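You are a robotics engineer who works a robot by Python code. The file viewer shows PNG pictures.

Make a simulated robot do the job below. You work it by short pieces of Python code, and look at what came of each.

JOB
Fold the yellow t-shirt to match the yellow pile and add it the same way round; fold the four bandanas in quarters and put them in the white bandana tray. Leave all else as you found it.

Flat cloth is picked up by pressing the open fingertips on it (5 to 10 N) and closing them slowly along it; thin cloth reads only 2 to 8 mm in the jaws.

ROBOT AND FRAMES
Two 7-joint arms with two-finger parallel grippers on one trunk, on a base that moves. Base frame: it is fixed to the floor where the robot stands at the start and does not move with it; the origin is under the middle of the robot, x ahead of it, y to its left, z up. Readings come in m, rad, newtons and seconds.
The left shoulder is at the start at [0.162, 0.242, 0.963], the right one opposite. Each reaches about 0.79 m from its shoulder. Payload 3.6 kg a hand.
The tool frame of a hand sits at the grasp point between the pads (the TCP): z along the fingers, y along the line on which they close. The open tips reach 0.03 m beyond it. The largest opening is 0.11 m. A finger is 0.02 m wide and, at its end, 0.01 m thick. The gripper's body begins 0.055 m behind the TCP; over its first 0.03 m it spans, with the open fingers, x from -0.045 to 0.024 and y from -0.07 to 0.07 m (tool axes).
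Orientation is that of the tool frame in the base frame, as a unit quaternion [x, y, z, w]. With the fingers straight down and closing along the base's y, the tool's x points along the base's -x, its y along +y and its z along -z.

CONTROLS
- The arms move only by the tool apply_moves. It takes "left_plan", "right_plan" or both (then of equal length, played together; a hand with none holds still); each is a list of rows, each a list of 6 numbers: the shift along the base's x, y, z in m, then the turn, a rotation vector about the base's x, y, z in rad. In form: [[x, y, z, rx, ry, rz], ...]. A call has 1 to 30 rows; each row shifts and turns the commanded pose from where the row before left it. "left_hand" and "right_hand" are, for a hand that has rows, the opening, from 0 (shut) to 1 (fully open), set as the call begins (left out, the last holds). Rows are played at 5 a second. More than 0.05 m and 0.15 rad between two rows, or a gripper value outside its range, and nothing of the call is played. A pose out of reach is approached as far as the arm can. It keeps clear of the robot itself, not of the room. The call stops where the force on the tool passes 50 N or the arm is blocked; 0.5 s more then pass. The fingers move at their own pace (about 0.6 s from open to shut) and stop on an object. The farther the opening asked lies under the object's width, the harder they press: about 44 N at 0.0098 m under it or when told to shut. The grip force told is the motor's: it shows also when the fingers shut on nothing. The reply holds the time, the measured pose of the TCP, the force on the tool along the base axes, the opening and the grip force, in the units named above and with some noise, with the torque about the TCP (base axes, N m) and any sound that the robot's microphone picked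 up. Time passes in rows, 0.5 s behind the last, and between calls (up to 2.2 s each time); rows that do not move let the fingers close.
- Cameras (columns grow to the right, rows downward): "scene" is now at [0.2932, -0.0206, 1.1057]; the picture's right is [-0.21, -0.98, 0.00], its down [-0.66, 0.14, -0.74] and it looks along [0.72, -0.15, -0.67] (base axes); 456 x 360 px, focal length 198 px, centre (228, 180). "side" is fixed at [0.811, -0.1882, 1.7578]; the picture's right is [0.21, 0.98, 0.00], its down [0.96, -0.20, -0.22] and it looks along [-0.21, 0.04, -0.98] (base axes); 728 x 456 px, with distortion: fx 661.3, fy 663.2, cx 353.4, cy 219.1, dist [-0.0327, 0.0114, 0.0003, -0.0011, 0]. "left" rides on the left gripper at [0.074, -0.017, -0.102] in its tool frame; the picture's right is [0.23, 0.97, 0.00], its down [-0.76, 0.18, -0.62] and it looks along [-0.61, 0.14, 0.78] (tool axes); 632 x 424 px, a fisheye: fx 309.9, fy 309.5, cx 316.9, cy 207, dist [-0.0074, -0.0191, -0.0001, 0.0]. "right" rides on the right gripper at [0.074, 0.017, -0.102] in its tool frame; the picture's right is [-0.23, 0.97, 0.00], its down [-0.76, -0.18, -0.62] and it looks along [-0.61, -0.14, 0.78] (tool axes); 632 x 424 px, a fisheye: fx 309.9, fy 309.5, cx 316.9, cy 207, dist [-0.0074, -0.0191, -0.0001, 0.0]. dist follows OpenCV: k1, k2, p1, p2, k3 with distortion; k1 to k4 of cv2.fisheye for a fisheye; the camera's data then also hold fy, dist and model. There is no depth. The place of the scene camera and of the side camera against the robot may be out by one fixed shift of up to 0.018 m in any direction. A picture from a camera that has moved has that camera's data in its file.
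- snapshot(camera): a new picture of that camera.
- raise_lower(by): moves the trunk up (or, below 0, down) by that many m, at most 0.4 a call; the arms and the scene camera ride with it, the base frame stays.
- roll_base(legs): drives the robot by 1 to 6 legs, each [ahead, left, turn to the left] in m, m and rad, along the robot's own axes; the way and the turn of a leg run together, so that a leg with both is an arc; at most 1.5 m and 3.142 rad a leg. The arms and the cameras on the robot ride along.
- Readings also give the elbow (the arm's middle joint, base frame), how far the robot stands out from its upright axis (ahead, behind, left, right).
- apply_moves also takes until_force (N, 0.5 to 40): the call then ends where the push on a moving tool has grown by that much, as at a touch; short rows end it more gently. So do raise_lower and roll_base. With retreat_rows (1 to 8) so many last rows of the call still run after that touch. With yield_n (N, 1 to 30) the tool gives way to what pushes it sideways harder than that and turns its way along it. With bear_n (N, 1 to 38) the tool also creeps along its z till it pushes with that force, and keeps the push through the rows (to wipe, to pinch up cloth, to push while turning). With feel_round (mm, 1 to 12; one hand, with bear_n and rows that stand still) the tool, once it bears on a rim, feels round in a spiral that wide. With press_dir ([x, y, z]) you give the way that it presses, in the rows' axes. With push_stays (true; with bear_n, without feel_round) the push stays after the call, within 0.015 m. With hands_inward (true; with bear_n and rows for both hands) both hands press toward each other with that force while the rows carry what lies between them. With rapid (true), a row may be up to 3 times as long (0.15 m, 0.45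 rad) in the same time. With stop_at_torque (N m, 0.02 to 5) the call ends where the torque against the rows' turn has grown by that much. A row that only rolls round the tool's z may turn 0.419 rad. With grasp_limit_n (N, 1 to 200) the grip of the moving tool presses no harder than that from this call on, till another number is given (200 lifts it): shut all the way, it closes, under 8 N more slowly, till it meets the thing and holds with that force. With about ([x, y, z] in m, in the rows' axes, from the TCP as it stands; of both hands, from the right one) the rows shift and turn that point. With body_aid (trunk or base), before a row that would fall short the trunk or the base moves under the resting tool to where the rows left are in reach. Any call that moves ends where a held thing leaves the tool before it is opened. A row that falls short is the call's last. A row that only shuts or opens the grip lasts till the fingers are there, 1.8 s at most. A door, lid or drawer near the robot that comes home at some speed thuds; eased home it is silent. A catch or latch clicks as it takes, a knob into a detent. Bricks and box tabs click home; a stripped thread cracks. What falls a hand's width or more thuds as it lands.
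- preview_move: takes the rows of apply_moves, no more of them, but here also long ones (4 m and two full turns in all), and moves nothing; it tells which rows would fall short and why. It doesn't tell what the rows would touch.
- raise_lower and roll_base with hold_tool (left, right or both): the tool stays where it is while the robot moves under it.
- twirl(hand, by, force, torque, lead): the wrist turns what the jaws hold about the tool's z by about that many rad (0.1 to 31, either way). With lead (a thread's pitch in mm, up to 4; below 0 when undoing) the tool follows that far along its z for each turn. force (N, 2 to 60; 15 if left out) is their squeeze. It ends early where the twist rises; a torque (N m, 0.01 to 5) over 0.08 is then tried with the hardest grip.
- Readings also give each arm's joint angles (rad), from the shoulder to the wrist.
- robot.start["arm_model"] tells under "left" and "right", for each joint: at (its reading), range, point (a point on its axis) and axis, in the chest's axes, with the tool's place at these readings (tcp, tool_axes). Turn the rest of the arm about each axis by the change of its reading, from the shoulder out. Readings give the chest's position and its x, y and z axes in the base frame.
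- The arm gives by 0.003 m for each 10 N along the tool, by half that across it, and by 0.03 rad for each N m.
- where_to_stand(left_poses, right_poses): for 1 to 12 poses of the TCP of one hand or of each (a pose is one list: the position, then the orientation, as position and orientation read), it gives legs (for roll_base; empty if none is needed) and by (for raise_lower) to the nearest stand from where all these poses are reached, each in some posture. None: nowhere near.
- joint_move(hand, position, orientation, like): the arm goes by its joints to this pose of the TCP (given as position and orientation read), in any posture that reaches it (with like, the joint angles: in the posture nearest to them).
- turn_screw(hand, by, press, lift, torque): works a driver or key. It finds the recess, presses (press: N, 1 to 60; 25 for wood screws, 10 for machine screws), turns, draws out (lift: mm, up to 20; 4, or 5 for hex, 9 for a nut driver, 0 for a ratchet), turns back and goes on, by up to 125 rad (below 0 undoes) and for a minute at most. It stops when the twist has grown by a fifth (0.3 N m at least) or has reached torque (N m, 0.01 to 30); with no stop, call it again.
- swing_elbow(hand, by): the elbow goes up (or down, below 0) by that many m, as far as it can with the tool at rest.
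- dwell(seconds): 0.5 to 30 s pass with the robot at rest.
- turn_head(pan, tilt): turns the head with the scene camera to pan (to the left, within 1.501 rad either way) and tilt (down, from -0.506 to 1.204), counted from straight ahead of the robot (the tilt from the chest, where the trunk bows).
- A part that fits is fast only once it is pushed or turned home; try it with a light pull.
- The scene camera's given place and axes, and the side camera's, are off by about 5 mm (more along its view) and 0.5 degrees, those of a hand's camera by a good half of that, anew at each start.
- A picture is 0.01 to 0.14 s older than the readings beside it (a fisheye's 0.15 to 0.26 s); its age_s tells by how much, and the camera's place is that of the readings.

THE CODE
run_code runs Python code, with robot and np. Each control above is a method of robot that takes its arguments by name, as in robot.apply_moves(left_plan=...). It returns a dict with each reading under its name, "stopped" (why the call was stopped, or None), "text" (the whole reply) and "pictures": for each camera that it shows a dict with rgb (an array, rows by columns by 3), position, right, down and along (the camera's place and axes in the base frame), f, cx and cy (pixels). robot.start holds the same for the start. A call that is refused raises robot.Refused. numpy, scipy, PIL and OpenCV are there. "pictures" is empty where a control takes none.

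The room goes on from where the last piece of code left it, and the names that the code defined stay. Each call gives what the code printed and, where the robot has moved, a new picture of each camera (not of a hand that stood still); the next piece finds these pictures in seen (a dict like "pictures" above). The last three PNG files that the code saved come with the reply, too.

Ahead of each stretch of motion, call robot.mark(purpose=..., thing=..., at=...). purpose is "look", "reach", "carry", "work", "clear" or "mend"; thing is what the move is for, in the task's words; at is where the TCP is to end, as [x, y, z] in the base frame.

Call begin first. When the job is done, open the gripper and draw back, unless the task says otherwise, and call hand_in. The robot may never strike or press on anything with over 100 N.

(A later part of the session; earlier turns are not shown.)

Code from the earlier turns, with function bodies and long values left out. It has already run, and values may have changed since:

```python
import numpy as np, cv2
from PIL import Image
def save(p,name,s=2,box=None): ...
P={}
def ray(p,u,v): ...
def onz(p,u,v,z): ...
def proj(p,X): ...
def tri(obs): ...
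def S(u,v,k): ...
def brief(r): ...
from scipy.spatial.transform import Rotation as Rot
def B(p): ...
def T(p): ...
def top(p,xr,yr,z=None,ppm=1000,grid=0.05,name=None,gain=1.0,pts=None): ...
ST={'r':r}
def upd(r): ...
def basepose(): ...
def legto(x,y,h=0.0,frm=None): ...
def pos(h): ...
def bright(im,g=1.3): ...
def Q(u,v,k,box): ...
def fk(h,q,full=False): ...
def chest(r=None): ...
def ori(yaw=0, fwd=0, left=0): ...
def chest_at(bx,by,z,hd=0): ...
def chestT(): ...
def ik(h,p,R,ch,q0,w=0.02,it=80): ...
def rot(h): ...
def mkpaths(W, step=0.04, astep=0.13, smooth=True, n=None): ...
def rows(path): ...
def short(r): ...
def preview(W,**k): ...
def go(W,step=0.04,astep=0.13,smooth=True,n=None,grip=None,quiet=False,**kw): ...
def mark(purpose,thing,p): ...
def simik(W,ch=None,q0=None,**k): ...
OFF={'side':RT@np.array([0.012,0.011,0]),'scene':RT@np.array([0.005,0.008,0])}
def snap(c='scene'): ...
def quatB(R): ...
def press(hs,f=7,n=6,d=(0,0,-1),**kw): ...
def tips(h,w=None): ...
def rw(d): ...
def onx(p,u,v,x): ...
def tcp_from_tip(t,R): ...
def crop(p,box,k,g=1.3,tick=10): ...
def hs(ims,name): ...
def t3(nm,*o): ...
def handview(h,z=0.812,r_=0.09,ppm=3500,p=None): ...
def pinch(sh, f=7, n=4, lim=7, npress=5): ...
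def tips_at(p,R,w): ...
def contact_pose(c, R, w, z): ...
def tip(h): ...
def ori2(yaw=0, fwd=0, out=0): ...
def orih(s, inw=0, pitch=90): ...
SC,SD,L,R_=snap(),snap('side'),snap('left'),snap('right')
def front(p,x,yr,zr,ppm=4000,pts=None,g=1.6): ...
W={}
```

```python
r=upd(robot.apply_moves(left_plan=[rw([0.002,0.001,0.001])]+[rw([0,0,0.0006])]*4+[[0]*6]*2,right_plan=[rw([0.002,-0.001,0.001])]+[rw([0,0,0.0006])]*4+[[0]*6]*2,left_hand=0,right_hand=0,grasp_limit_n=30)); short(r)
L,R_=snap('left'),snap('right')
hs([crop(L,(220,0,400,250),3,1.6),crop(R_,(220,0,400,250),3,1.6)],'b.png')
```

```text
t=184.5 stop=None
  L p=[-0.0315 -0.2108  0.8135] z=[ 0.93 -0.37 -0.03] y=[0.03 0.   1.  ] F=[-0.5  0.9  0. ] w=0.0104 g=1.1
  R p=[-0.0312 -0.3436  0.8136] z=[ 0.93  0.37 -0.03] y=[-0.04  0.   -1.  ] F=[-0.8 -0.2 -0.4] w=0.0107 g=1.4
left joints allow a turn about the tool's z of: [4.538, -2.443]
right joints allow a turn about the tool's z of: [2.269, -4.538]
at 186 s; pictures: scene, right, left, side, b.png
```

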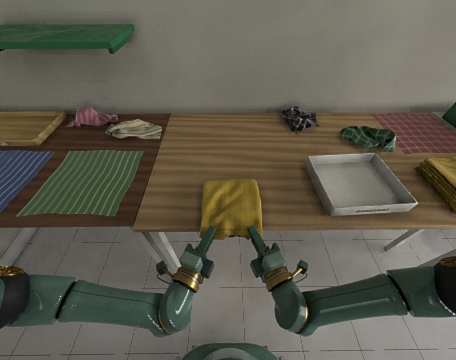

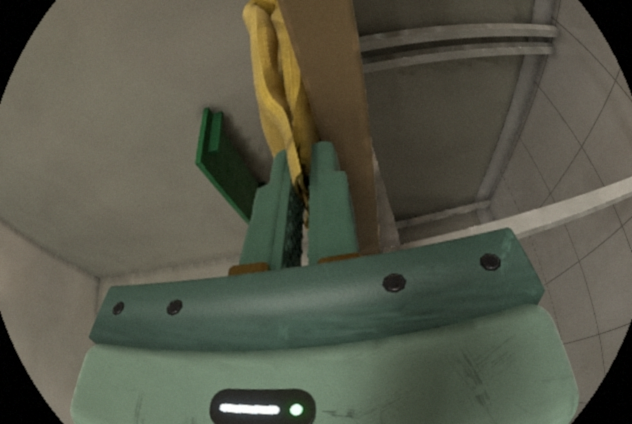

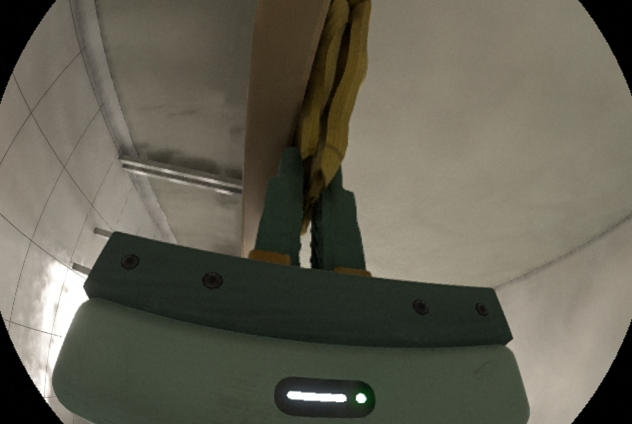

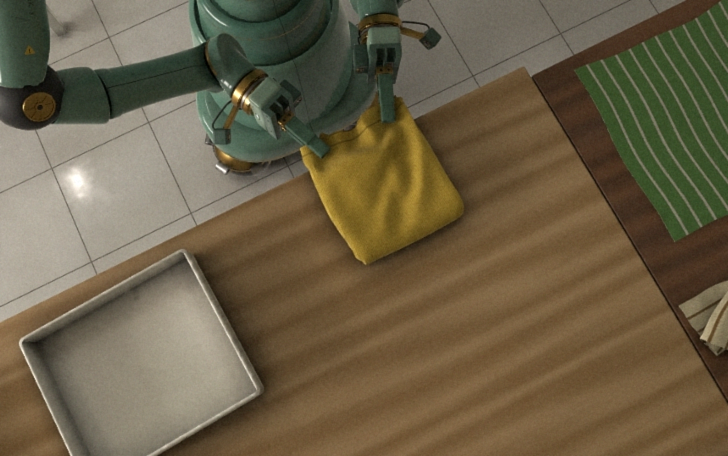

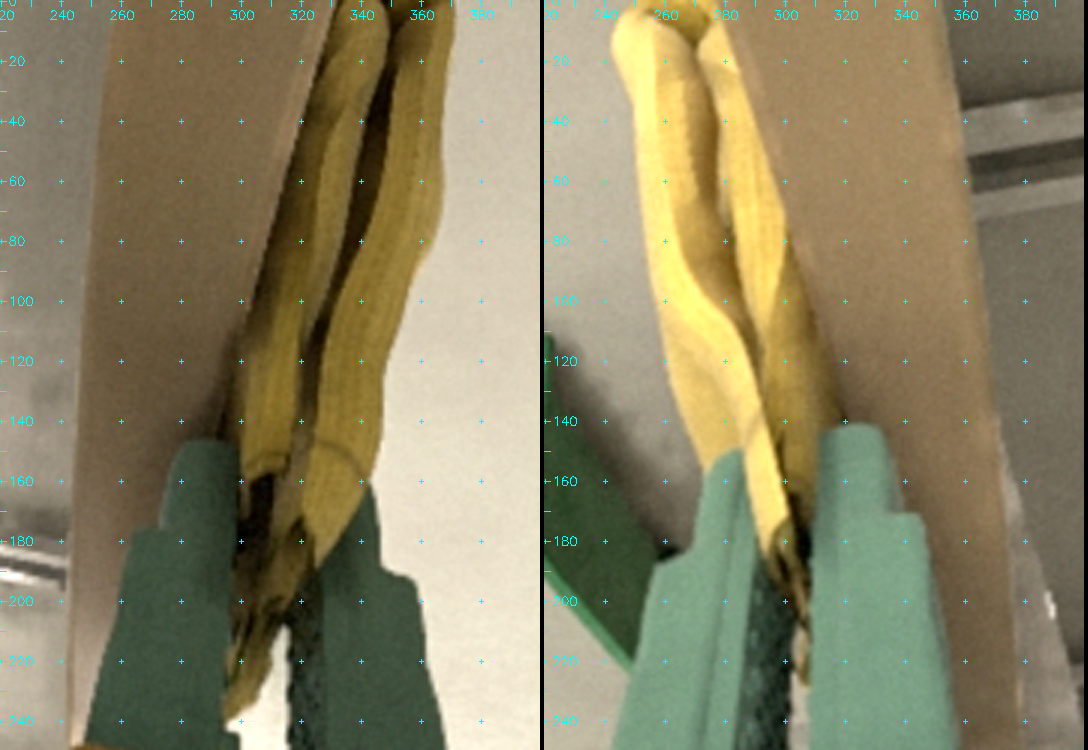

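```python
r=upd(robot.apply_moves(left_plan=[[0]*6],right_plan=[[0]*6],left_hand=0,right_hand=0,grasp_limit_n=40)); print(r['left_gripper_width'],r['right_gripper_width'],r['left_grip_force'],r['right_grip_force'])
yl,yr=tip('left')[1],tip('right')[1]
W={}
for h,s,y in (('left',1,yl),('right',-1,yr)):
    W[h]=[(tcp_from_tip(t,orih(s,22,a)),orih(s,22,a)) for t,a in [([-0.002,y,0.85],76),([0.03,y,0.93],48),([0.075,y,1.02],15),([0.085,y,1.10],0)]]
preview(W); simik(W)
mark('carry','yellow t-shirt',[0.22,-1.0,0.92])
r=go(W,step=0.02,astep=0.11)
save(bright(snap()['rgb']),'a.png',5,(150,70,320,260))
```

```text
0.0061 0.0064 34.1 32.1
rows 12 every row is in reach
left worst 0.0 min [ 0.8   0.49 -1.89  1.47 -0.73 -1.72 -0.03] max [ 1.87  0.72 -1.46  2.29  2.43 -1.33  0.93]
right worst 0.0 min [ 0.87  0.48 -1.98  1.46 -0.66 -1.64 -0.1 ] max [ 1.95  0.71 -1.58  2.28  2.47 -1.22  0.99]
t=194.2 stop=None
  L p=[ 0.0851 -0.211   1.1271] z=[-0.   -0.37 -0.93] y=[ 1. -0. -0.] F=[-0.1  0.1 -0.1] w=0.0061 g=33.1
  R p=[ 0.0853 -0.3432  1.1281] z=[ 0.    0.37 -0.93] y=[-1. -0. -0.] F=[-0.  -0.1 -0.4] w=0.0061 g=31.7
left joints allow a turn about the tool's z of: [3.665, -3.491]
right joints allow a turn about the tool's z of: [3.491, -3.665]
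at 195 s; pictures: scene, right, left, side, a.png
```

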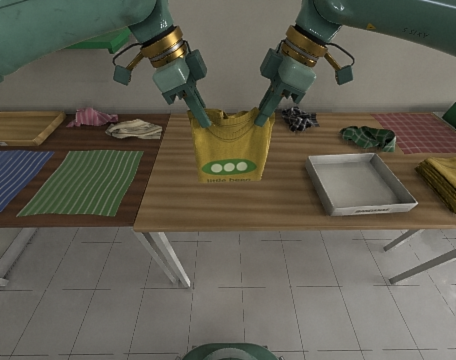

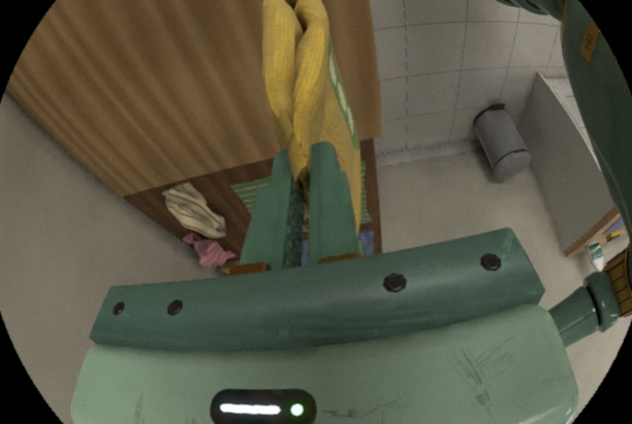

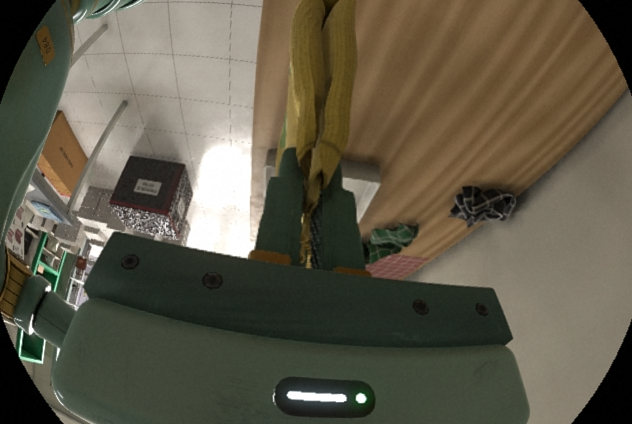

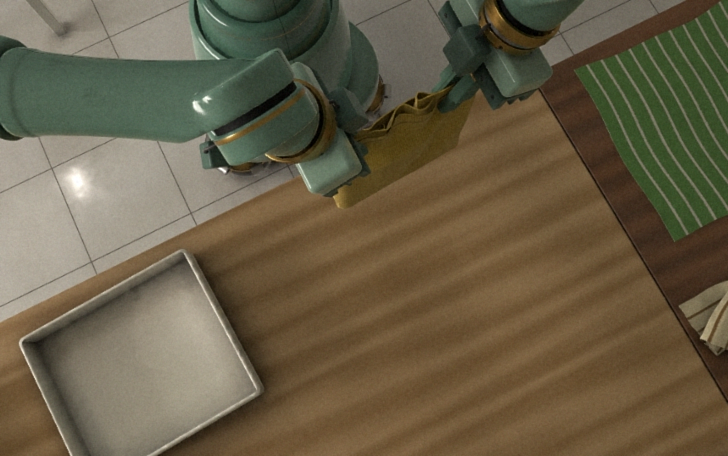

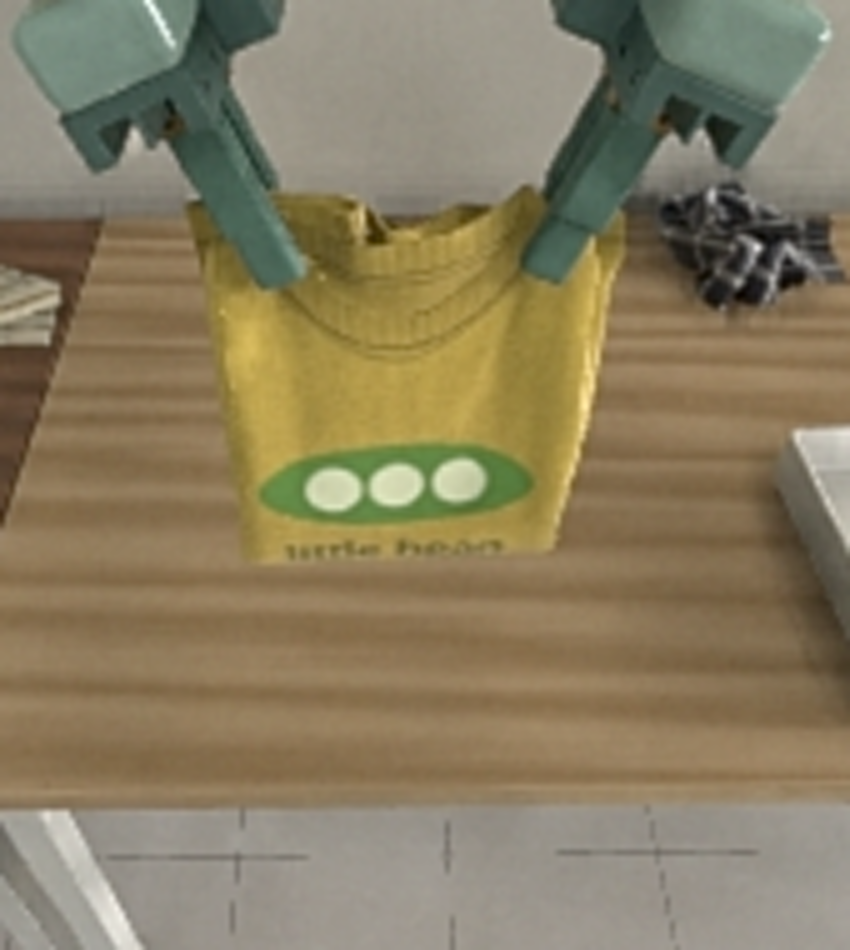

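```python
r=upd(robot.roll_base(legs=[legto(-0.265,-1.055)])); print(r['stopped'],basepose(),tip('left'),tip('right'))
SC,L,R_=snap(),snap('left'),snap('right')
hs([top(p,(-0.05,0.35),(-1.2,-0.9),ppm=1600,gain=1.3,z=0.858) for p in (SC,L,R_)],'a.png')
```

```text
None [-0.2668 -1.0619 -0.0007] [ 0.2626 -1.004   1.1002] [ 0.2634 -1.1139  1.1002]
at 199 s; pictures: scene, right, left, side, a.png
```

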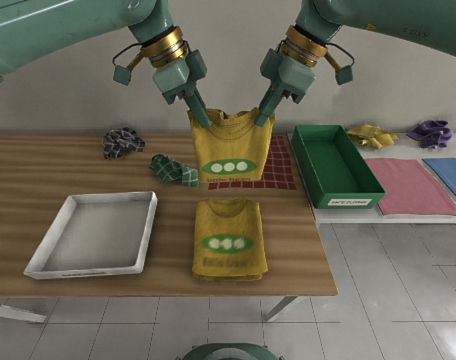

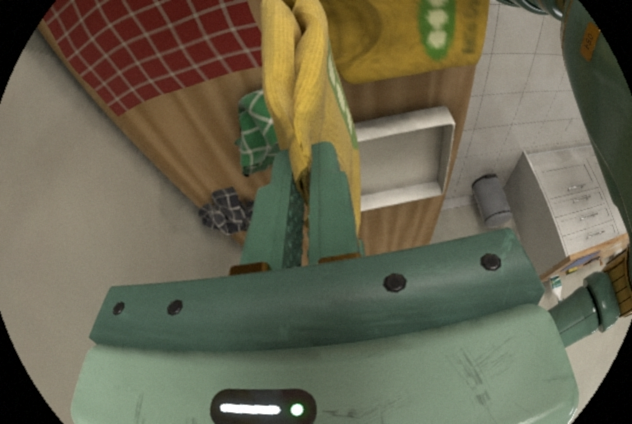

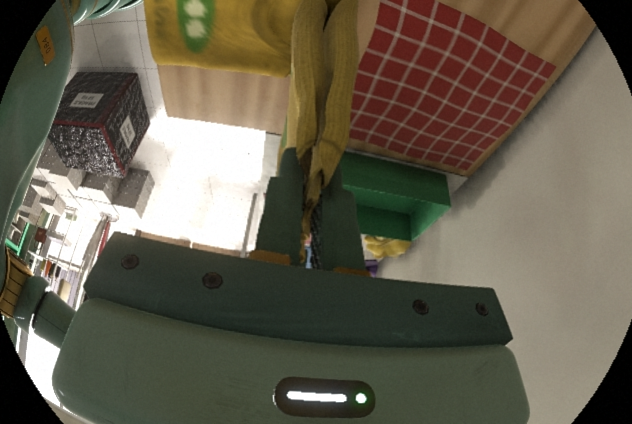

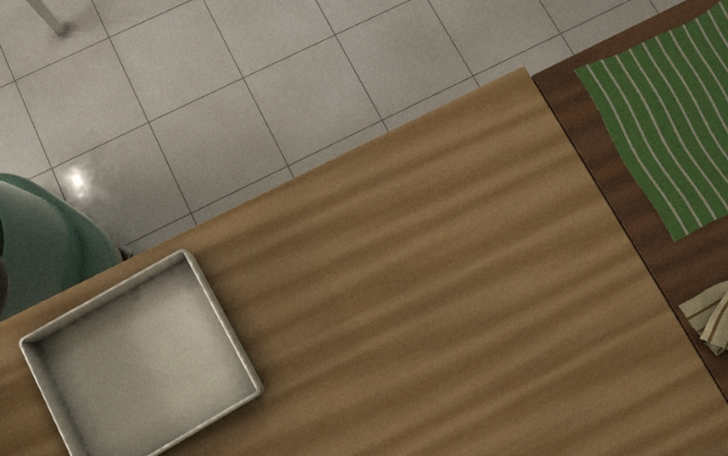

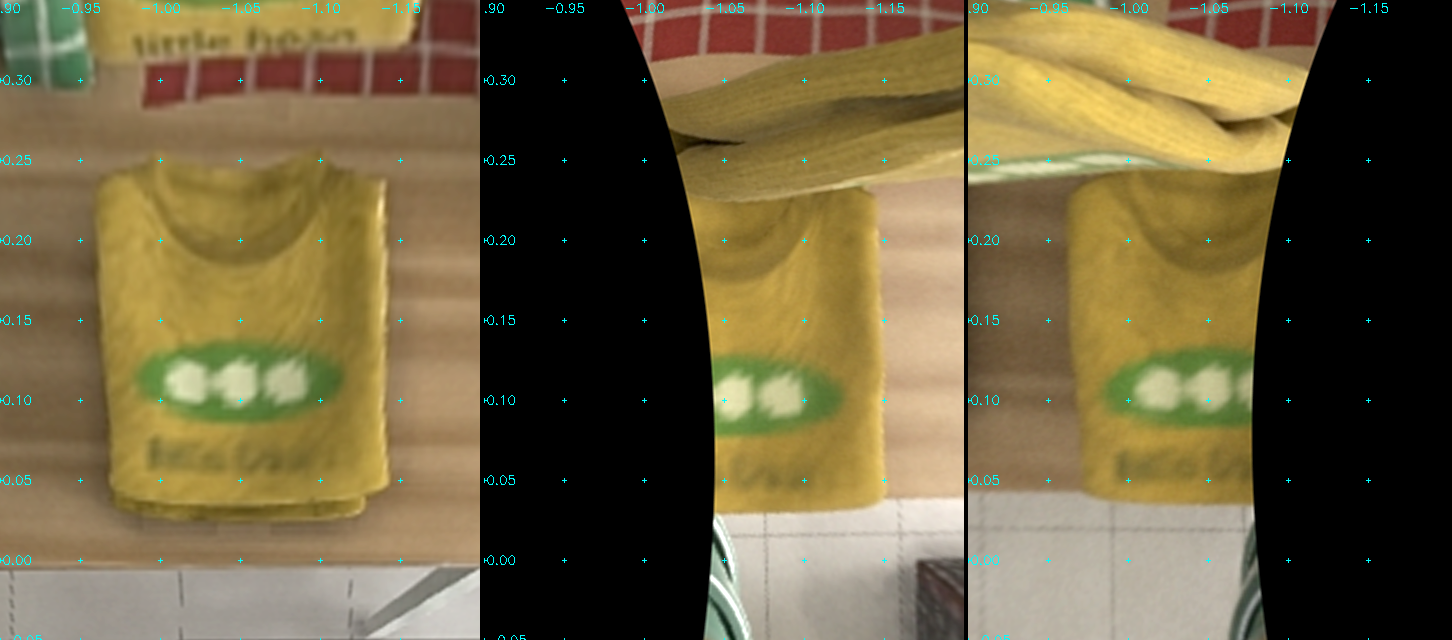

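```python
hw=(tip('left')[1]-tip('right')[1])/2; ym=-1.053
W={}
for h,s in (('left',1),('right',-1)):
    W[h]=[(tcp_from_tip([x,ym+dy+s*hw,z],orih(s,22,a)),orih(s,22,a)) for x,dy,z,a in [(0.10,-0.002,1.085,0),(0.046,-0.002,1.058,0),(0.05,-0.002,1.04,-3),(0.095,-0.001,1.015,-14),(0.15,0,0.97,-27),(0.192,0.001,0.92,-36),(0.208,0.002,0.889,-40)]]
preview(W); simik(W)
```

```text
rows 13 every row is in reach
left worst 0.0002 min [ 1.46  0.26 -1.64  0.89  2.2  -2.01 -0.18] max [ 1.93  0.75 -1.46  2.4   2.84 -1.44  0.51]
right worst 0.0002 min [ 1.46  0.21 -1.74  0.86  2.17 -1.99 -0.17] max [ 2.04  0.7  -1.58  2.39  2.84 -1.31  0.48]
at 199 s; pictures: scene, side
```

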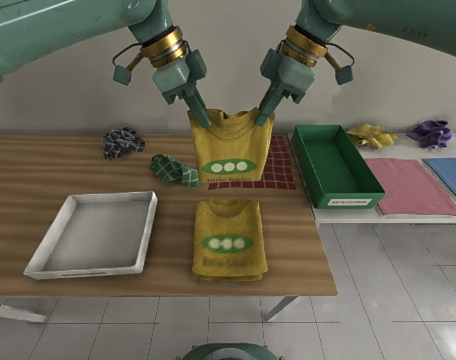

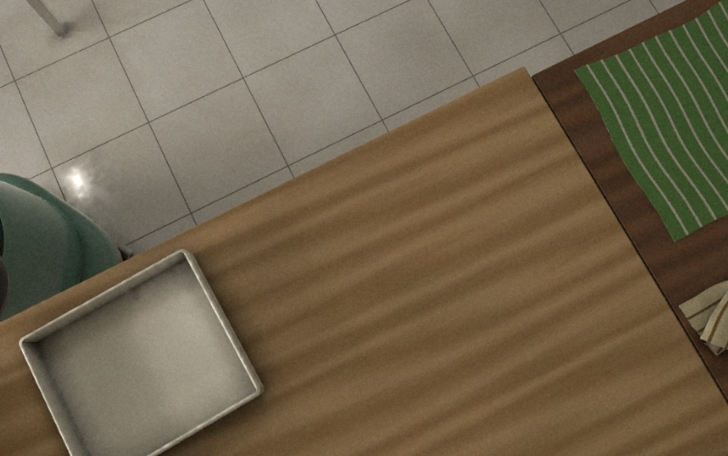

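```python
W1={h:[w[0],(w[1][0]+[0,0,0.004],w[1][1])] for h,w in W.items()}; W2={h:w[2:] for h,w in W.items()}
r=go(W1,step=0.02)
SC,L,R_=snap(),snap('left'),snap('right')
save(bright(SC['rgb']),'a.png',4,(130,100,330,320))
```

```text
t=202.3 stop=None
  L p=[ 0.0453 -0.988   1.0897] z=[ 0.   -0.37 -0.93] y=[ 1.  0. -0.] F=[ 0.2  0.  -0.1] w=0.0061 g=33.5
  R p=[ 0.0453 -1.1206  1.0898] z=[ 0.    0.37 -0.93] y=[-1.  0. -0.] F=[-0.2  0.1 -0.5] w=0.0061 g=32.1
left joints allow a turn about the tool's z of: [4.363, -3.491]
right joints allow a turn about the tool's z of: [3.491, -4.363]
at 204 s; pictures: scene, right, left, side, a.png
```

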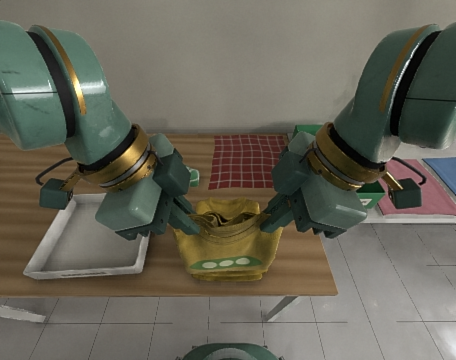

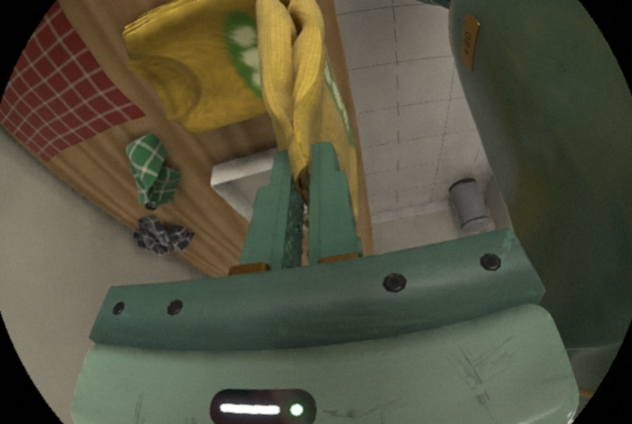

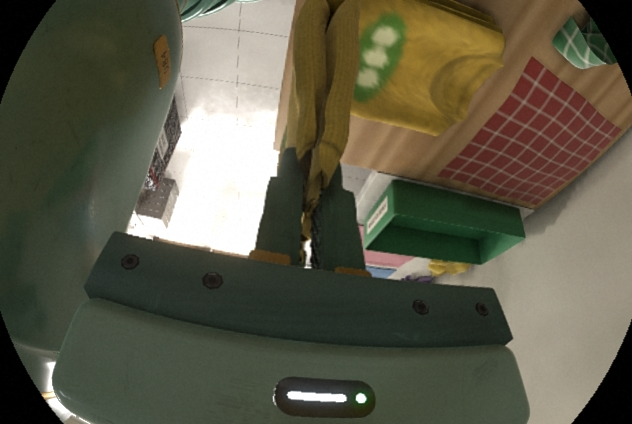

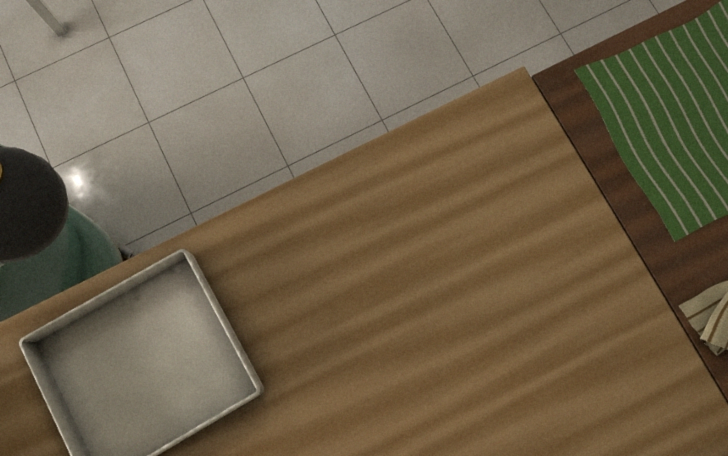

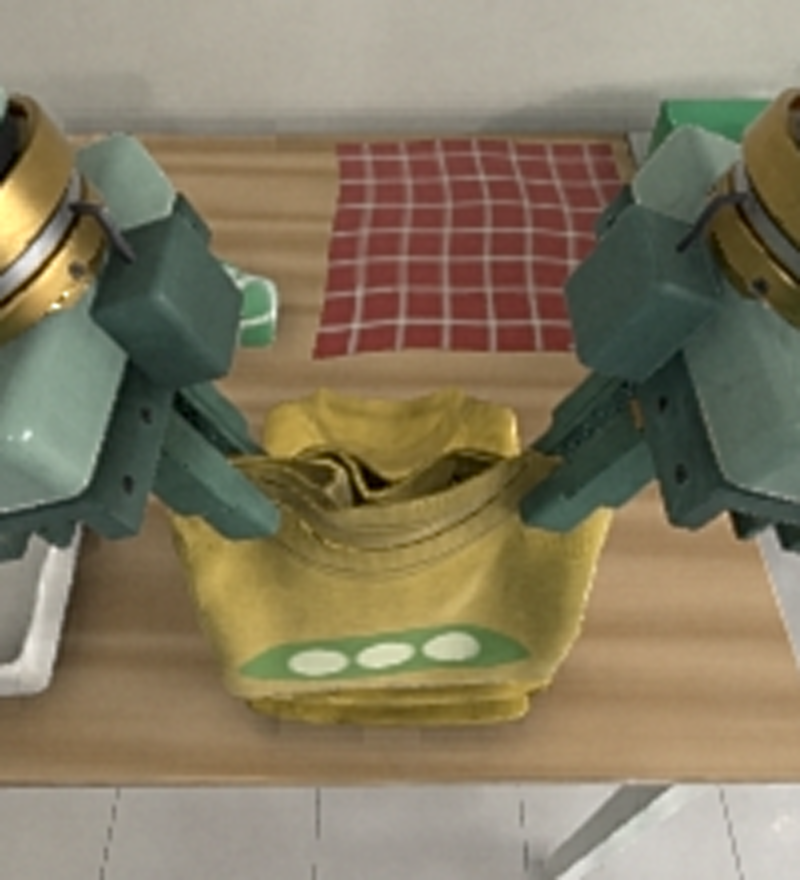

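```python
r=go(W2,step=0.013,astep=0.07)
SC,L,R_=snap(),snap('left'),snap('right')
top(SC,(-0.05,0.35),(-1.2,-0.9),ppm=2000,gain=1.3,z=0.885,name='a.png');
```

```text
t=208.6 stop=None
  L p=[ 0.2266 -0.9847  0.9107] z=[-0.59 -0.38 -0.71] y=[ 0.77  0.   -0.64] F=[-0.  -0.5  1.7] w=0.0061 g=33.4
  R p=[ 0.2266 -1.1163  0.9105] z=[-0.6   0.37 -0.71] y=[-0.76 -0.    0.64] F=[-0.2  0.5  1.9] w=0.0061 g=32.0
left joints allow a turn about the tool's z of: [3.491, -3.142]
right joints allow a turn about the tool's z of: [3.142, -3.491]
at 209 s; pictures: scene, right, left, side, a.png
```

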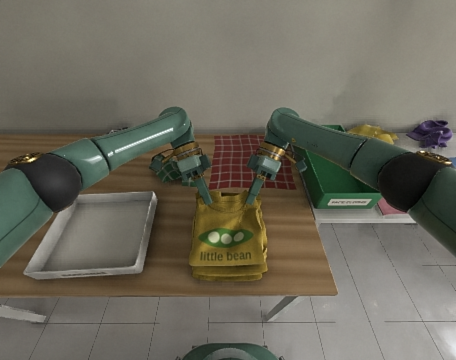

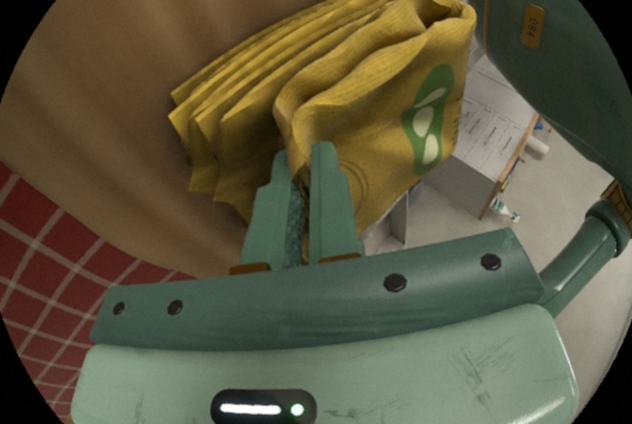

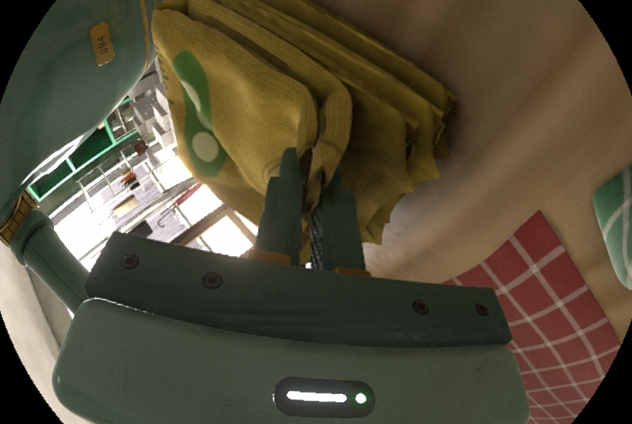

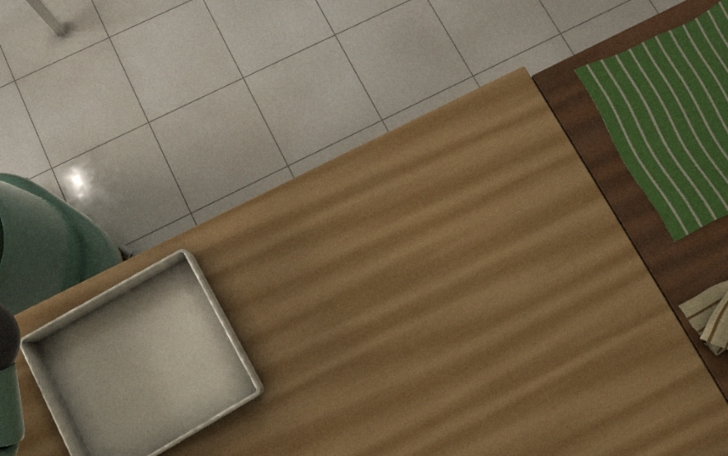

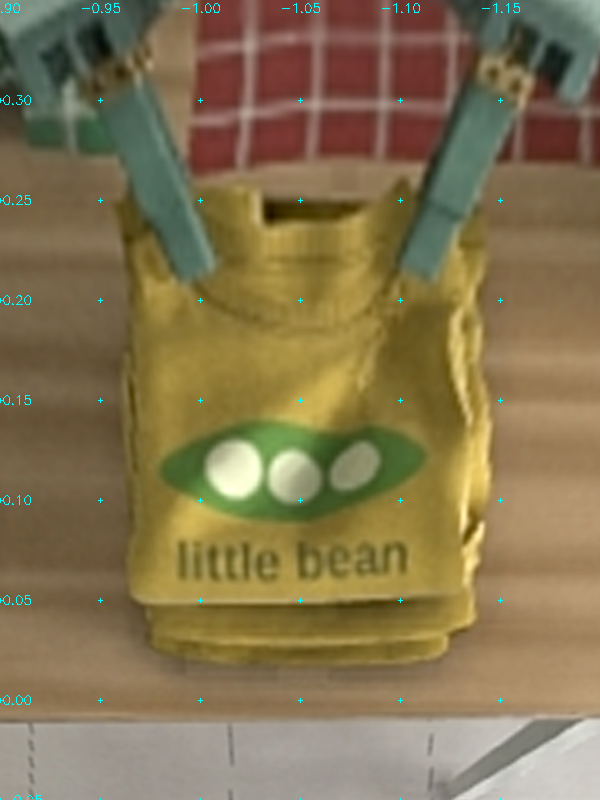

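```python
mark('clear','yellow t-shirt',[0.27,-0.93,1.02])
upd(robot.apply_moves(left_plan=[rw([0.002,0,0.005]),[0]*6],right_plan=[rw([0.002,0,0.005]),[0]*6],left_hand=0.22,right_hand=0.22))
W={}
for h,s in (('left',1),('right',-1)):
    p0=pos(h)
    W[h]=[(p0+[0.03,s*0.012,0.026],orih(s,22,-36)),([0.275,-1.055+s*0.13,1.0],orih(s,15,-10))]
preview(W)
r=go(W,step=0.02)
SC,L,R_=snap(),snap('left'),snap('right')
top(SC,(-0.05,0.35),(-1.2,-0.9),ppm=2000,gain=1.3,z=0.888,name='a.png');
```

```text
rows 5 every row is in reach
t=211.7 stop=None
  L p=[ 0.2749 -0.9254  1.0003] z=[-0.17 -0.26 -0.95] y=[ 0.98 -0.   -0.17] F=[ 0.1 -0.   0.4] w=0.0241 g=0.0
  R p=[ 0.2751 -1.185   0.9999] z=[-0.17  0.26 -0.95] y=[-0.99  0.    0.17] F=[-0.   0.2  0. ] w=0.0241 g=0.0
left joints allow a turn about the tool's z of: [3.491, -3.665]
right joints allow a turn about the tool's z of: [3.665, -3.491]
at 212 s; pictures: scene, right, left, side, a.png
```

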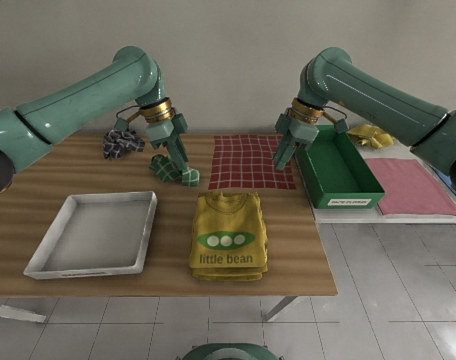

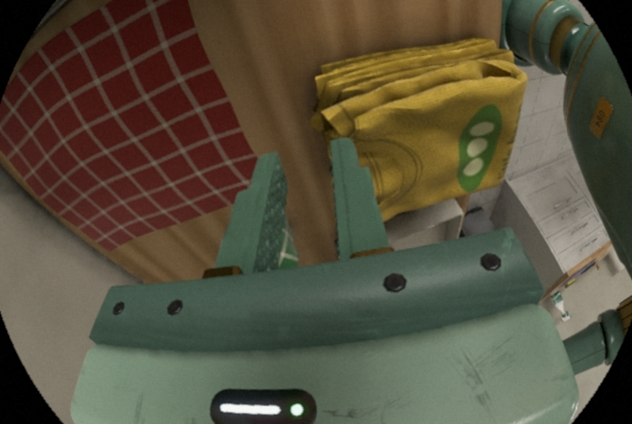

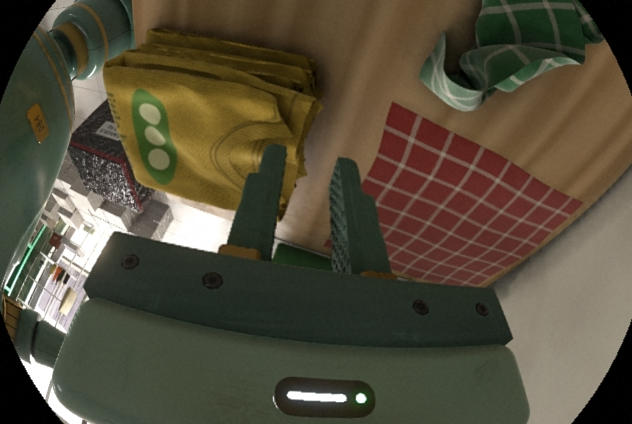

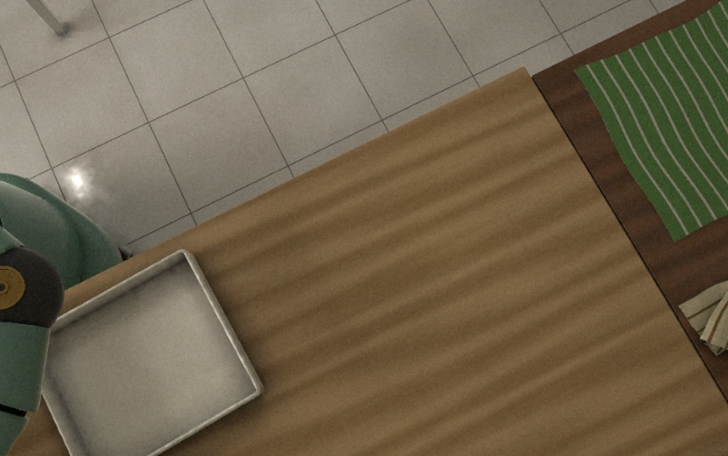

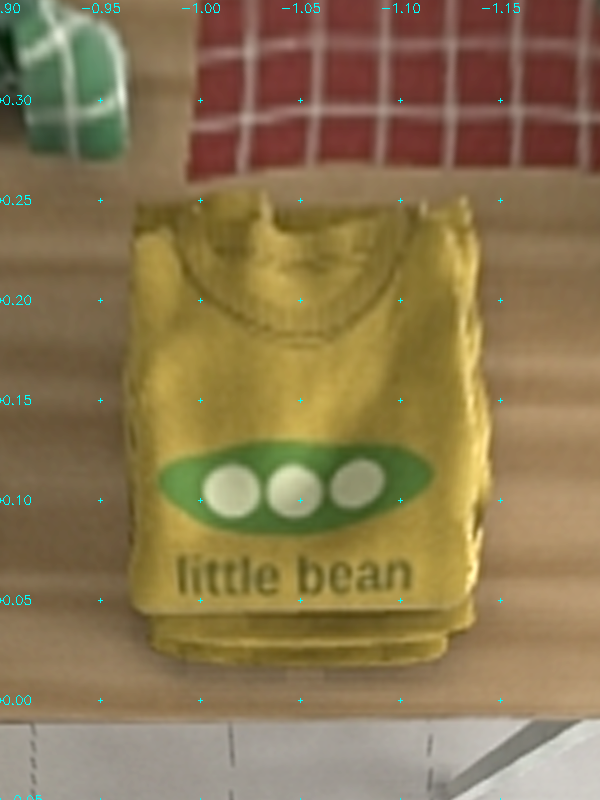

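```python
ZT=0.804
hs([top(p,(0.25,0.68),(-1.36,-0.92),ppm=1200,gain=1.3,z=0.805) for p in (SC,L,R_)],'a.png')
print(T(onz(SC,208,189.5,0.805)),T(onz(SC,295,189,0.805)),T(onz(L,391,101,0.805)))
t3('green tray near-left top',(SC,323,196),(P['s6'],*S(847,513,3)))
print(T(onz(SC,316,208,0.80)))
hs([crop(SC,(270,115,400,220),6),crop(P['s6'],(255,110,335,190),6)],'b.png')
```

```text
[ 0.3243 -0.9834  0.805 ] [ 0.3271 -1.2811  0.805 ] [ 0.3189 -0.9838  0.805 ]
green tray near-left top [ 0.2663 -1.3433  0.8532] [0.0046, 0.0046]
[ 0.2536 -1.3333  0.8   ]
at 212 s; pictures: a.png, b.png
```

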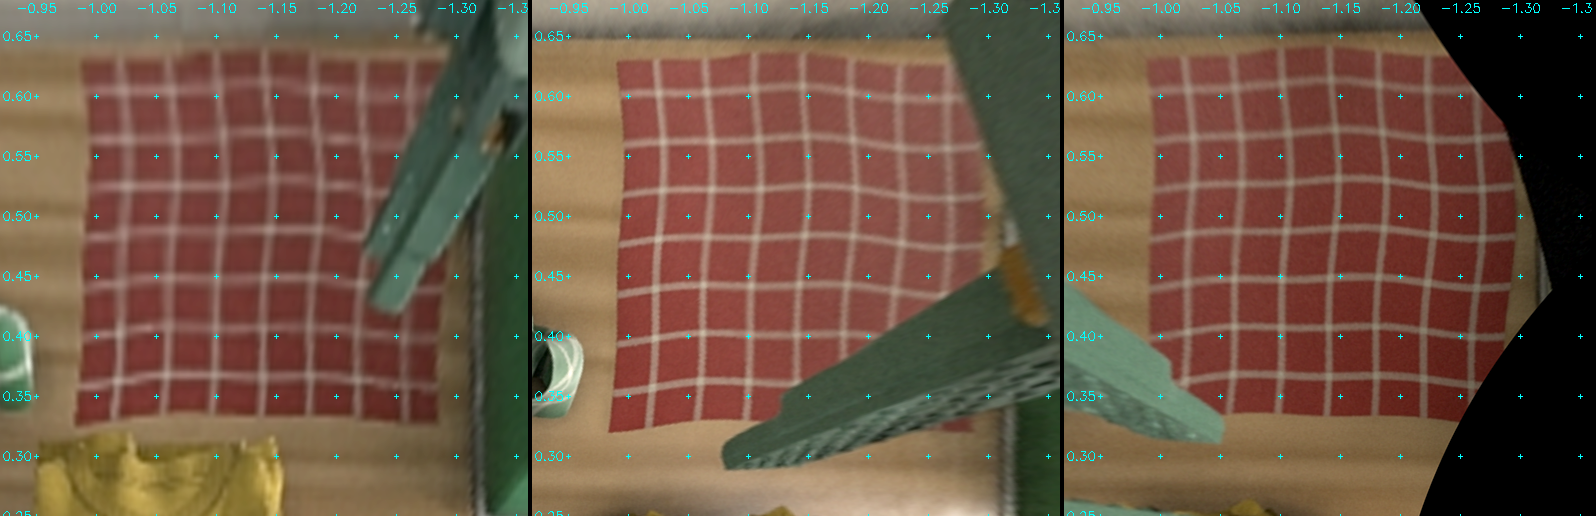

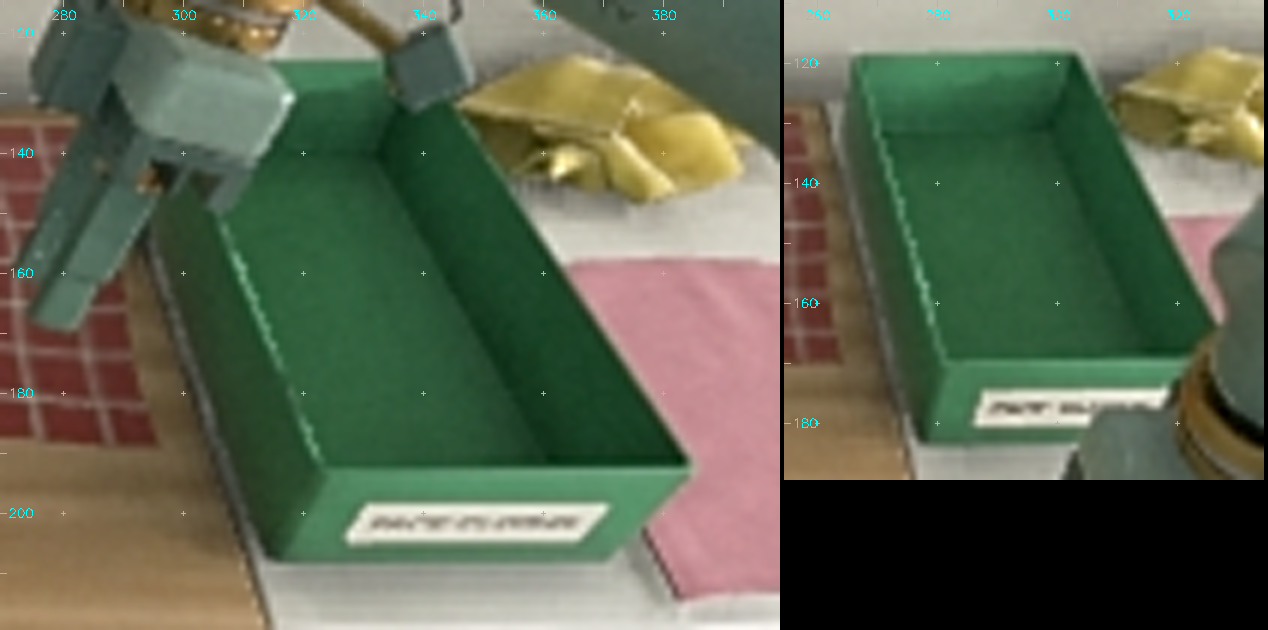

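```python
print(onx(SC,323.5,192.5,0.254))
Rl=ori(-90); Rr=ori(90); w=0.026
W={'left':[([0.329,-0.997,0.925],Rl)],'right':[([0.333,-1.271,0.925],Rr)]}
preview(W)
mark('reach','red bandana',[0.329,-0.997,0.835])
r=go(W,step=0.03,astep=0.1,grip={'left':w,'right':w})
r=upd(robot.raise_lower(by=-0.065)); short(r); print(r['chest position'])
hs([handview('left',0.805,0.07,4000),handview('right',0.805,0.07,4000)],'a.png')
```

```text
[ 0.254  -1.3281  0.8805]
rows 4 every row is in reach
t=213.1 stop=None
  L p=[ 0.3294 -0.9961  0.9243] z=[-0.01 -0.   -1.  ] y=[ 1.   -0.   -0.01] F=[ 0.2 -0.1  0.3] w=0.027 g=0.1
  R p=[ 0.3331 -1.2713  0.9246] z=[-0.01 -0.   -1.  ] y=[-1.   -0.    0.01] F=[-0.1  0.   0.2] w=0.0241 g=0.0
left joints allow a turn about the tool's z of: [2.793, -3.316]
right joints allow a turn about the tool's z of: [3.491, -2.618]
t=214.4 stop=None
  L p=[ 0.3288 -0.9966  0.8607] z=[-0. -0. -1.] y=[ 1.  0. -0.] F=[ 0.  -0.3  0.2] w=0.027 g=0.0
  R p=[ 0.3319 -1.2712  0.8611] z=[ 0.  0. -1.] y=[-1. -0.  0.] F=[-0.2 -0.  -0.1] w=0.0241 g=0.0
[0.5056, -0.9073, 1.1344]
at 214 s; pictures: scene, right, left, side, a.png
```

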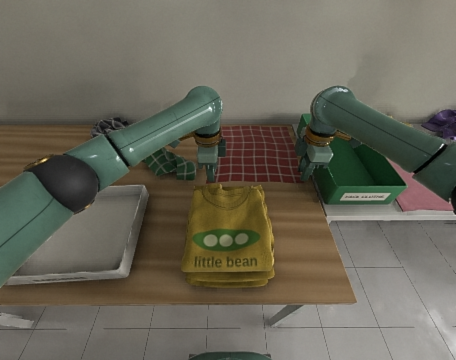

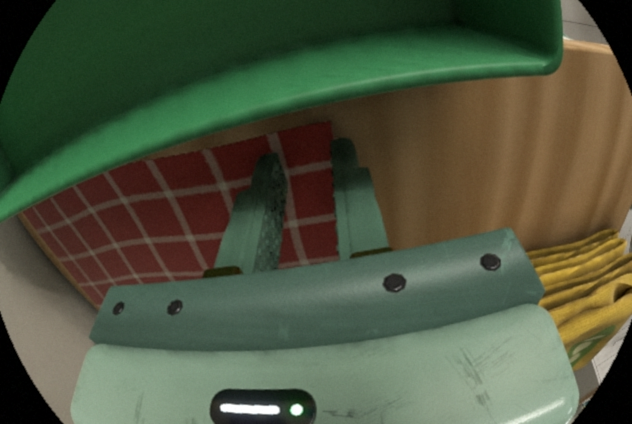

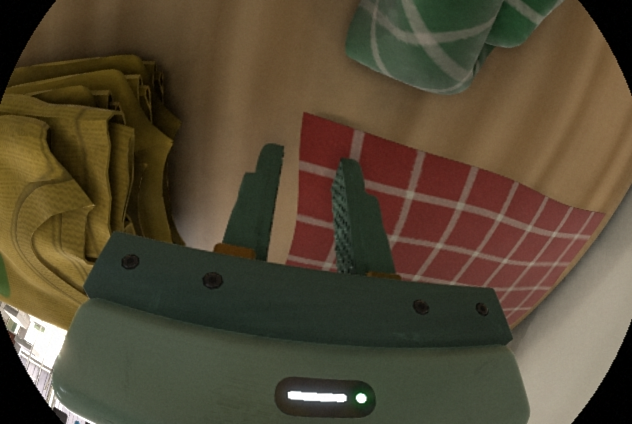

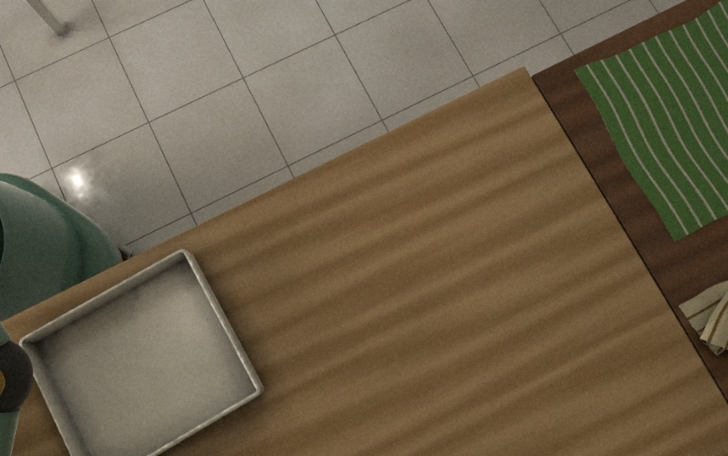

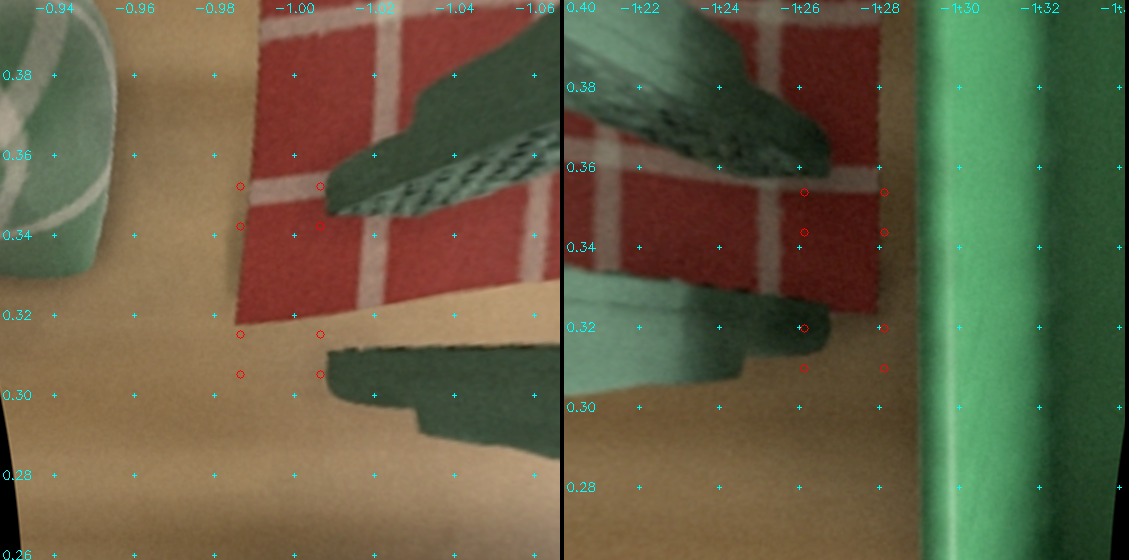

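```python
HOFF={'left':np.array([0.003,0.005,0]),'right':np.array([0.0,0.0045,0])}
def snap(c='scene'):
    r=robot.snapshot(camera=c); p=dict(r['pictures'][c])
    if c in OFF: p['position']=np.array(p['position'])+OFF[c]
    else: p['position']=np.array(p['position'])+Rot.from_quat(ST['r'][c+'_orientation']).as_matrix()@HOFF[c]
    return p
go({'left':[([0.333,-0.996,0.841],Rl)],'right':[([0.329,-1.267,0.841],Rr)]},n=3,quiet=True)
def pinch(sh,f=7,n=5,lim=7,npress=6,fin=30):
    r=upd(robot.apply_moves(**{h+'_plan':[[0]*6]*npress for h in sh},bear_n=f,press_dir=[0,0,-1]))
    print('press',[(h,round(float(tips(h)[:,2].min()),4),r[h+'_contact_force'][2]) for h in sh],r['stopped'])
    a={}
    for h,d in sh.items(): a[h+'_plan']=[rw(np.array(d)/n)]*n+[[0]*6]*2; a[h+'_hand']=0
    r=upd(robot.apply_moves(**a,bear_n=f,press_dir=[0,0,-1],grasp_limit_n=lim))
    r=upd(robot.apply_moves(**{h+'_plan':[[0]*6] for h in sh},**{h+'_hand':0 for h in sh},grasp_limit_n=fin)); short(r); return r
r=pinch({'left':[0.006,0,0],'right':[0.006,0,0]})
```

```text
press [('left', 0.8043, 8.0), ('right', 0.8061, 7.0)] None
t=219.6 stop=None
  L p=[ 0.339  -0.9969  0.8348] z=[ 0.01 -0.   -1.  ] y=[ 1.   -0.    0.01] F=[ 1.5 -0.7  6.7] w=0.0009 g=1.0
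  R p=[ 0.3352 -1.267   0.8392] z=[-0. -0. -1.] y=[-1. -0.  0.] F=[-1.9 -0.5 11.9] w=0.0035 g=30.9
left joints allow a turn about the tool's z of: [2.793, -3.142]
right joints allow a turn about the tool's z of: [3.316, -2.793]
at 220 s; pictures: scene, right, left, side
```

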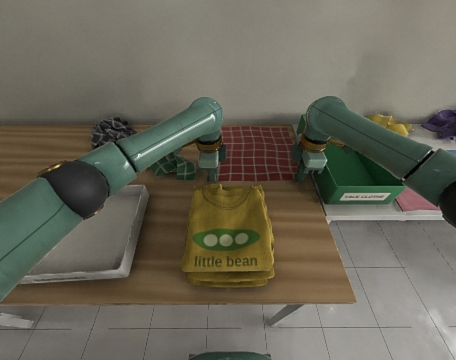

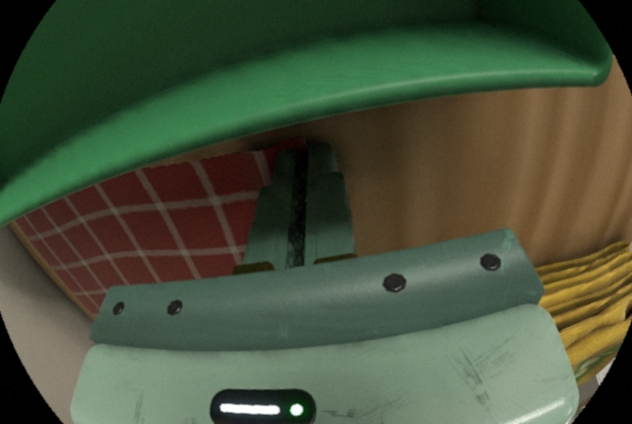

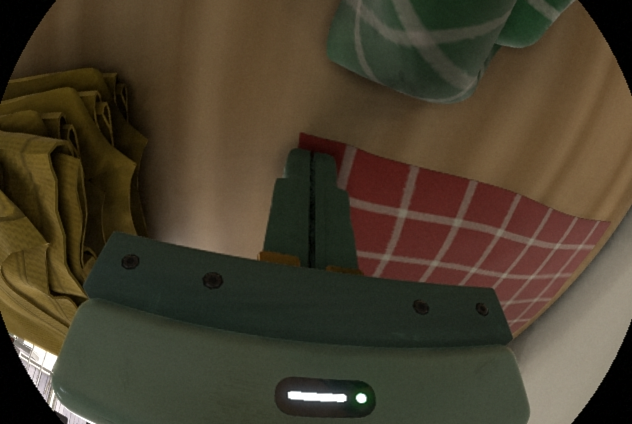

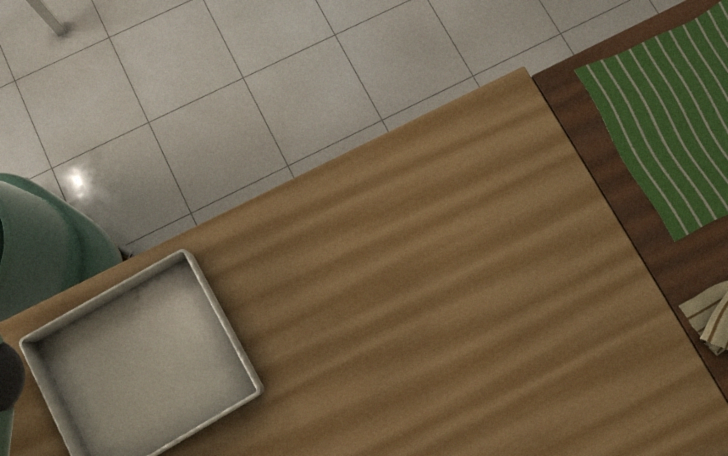

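```python
L,R_=snap('left'),snap('right')
hs([crop(L,(250,100,400,230),5,1.8),crop(R_,(230,100,380,230),5,2.6)],'a.png')
short(robot.snapshot(camera='left'))
```

```text
Traceback (most recent call last):
  File "code79", line 4, in <module>
    short(robot.snapshot(camera='left'))
    ~~~~~^^^^^^^^^^^^^^^^^^^^^^^^^^^^^^^
  File "code12", line 42, in short
    o=[f"t={r['time_s']} stop={r['stopped']}"]
            ~^^^^^^^^^^
KeyError: 'time_s'
at 220 s; pictures: a.png
```

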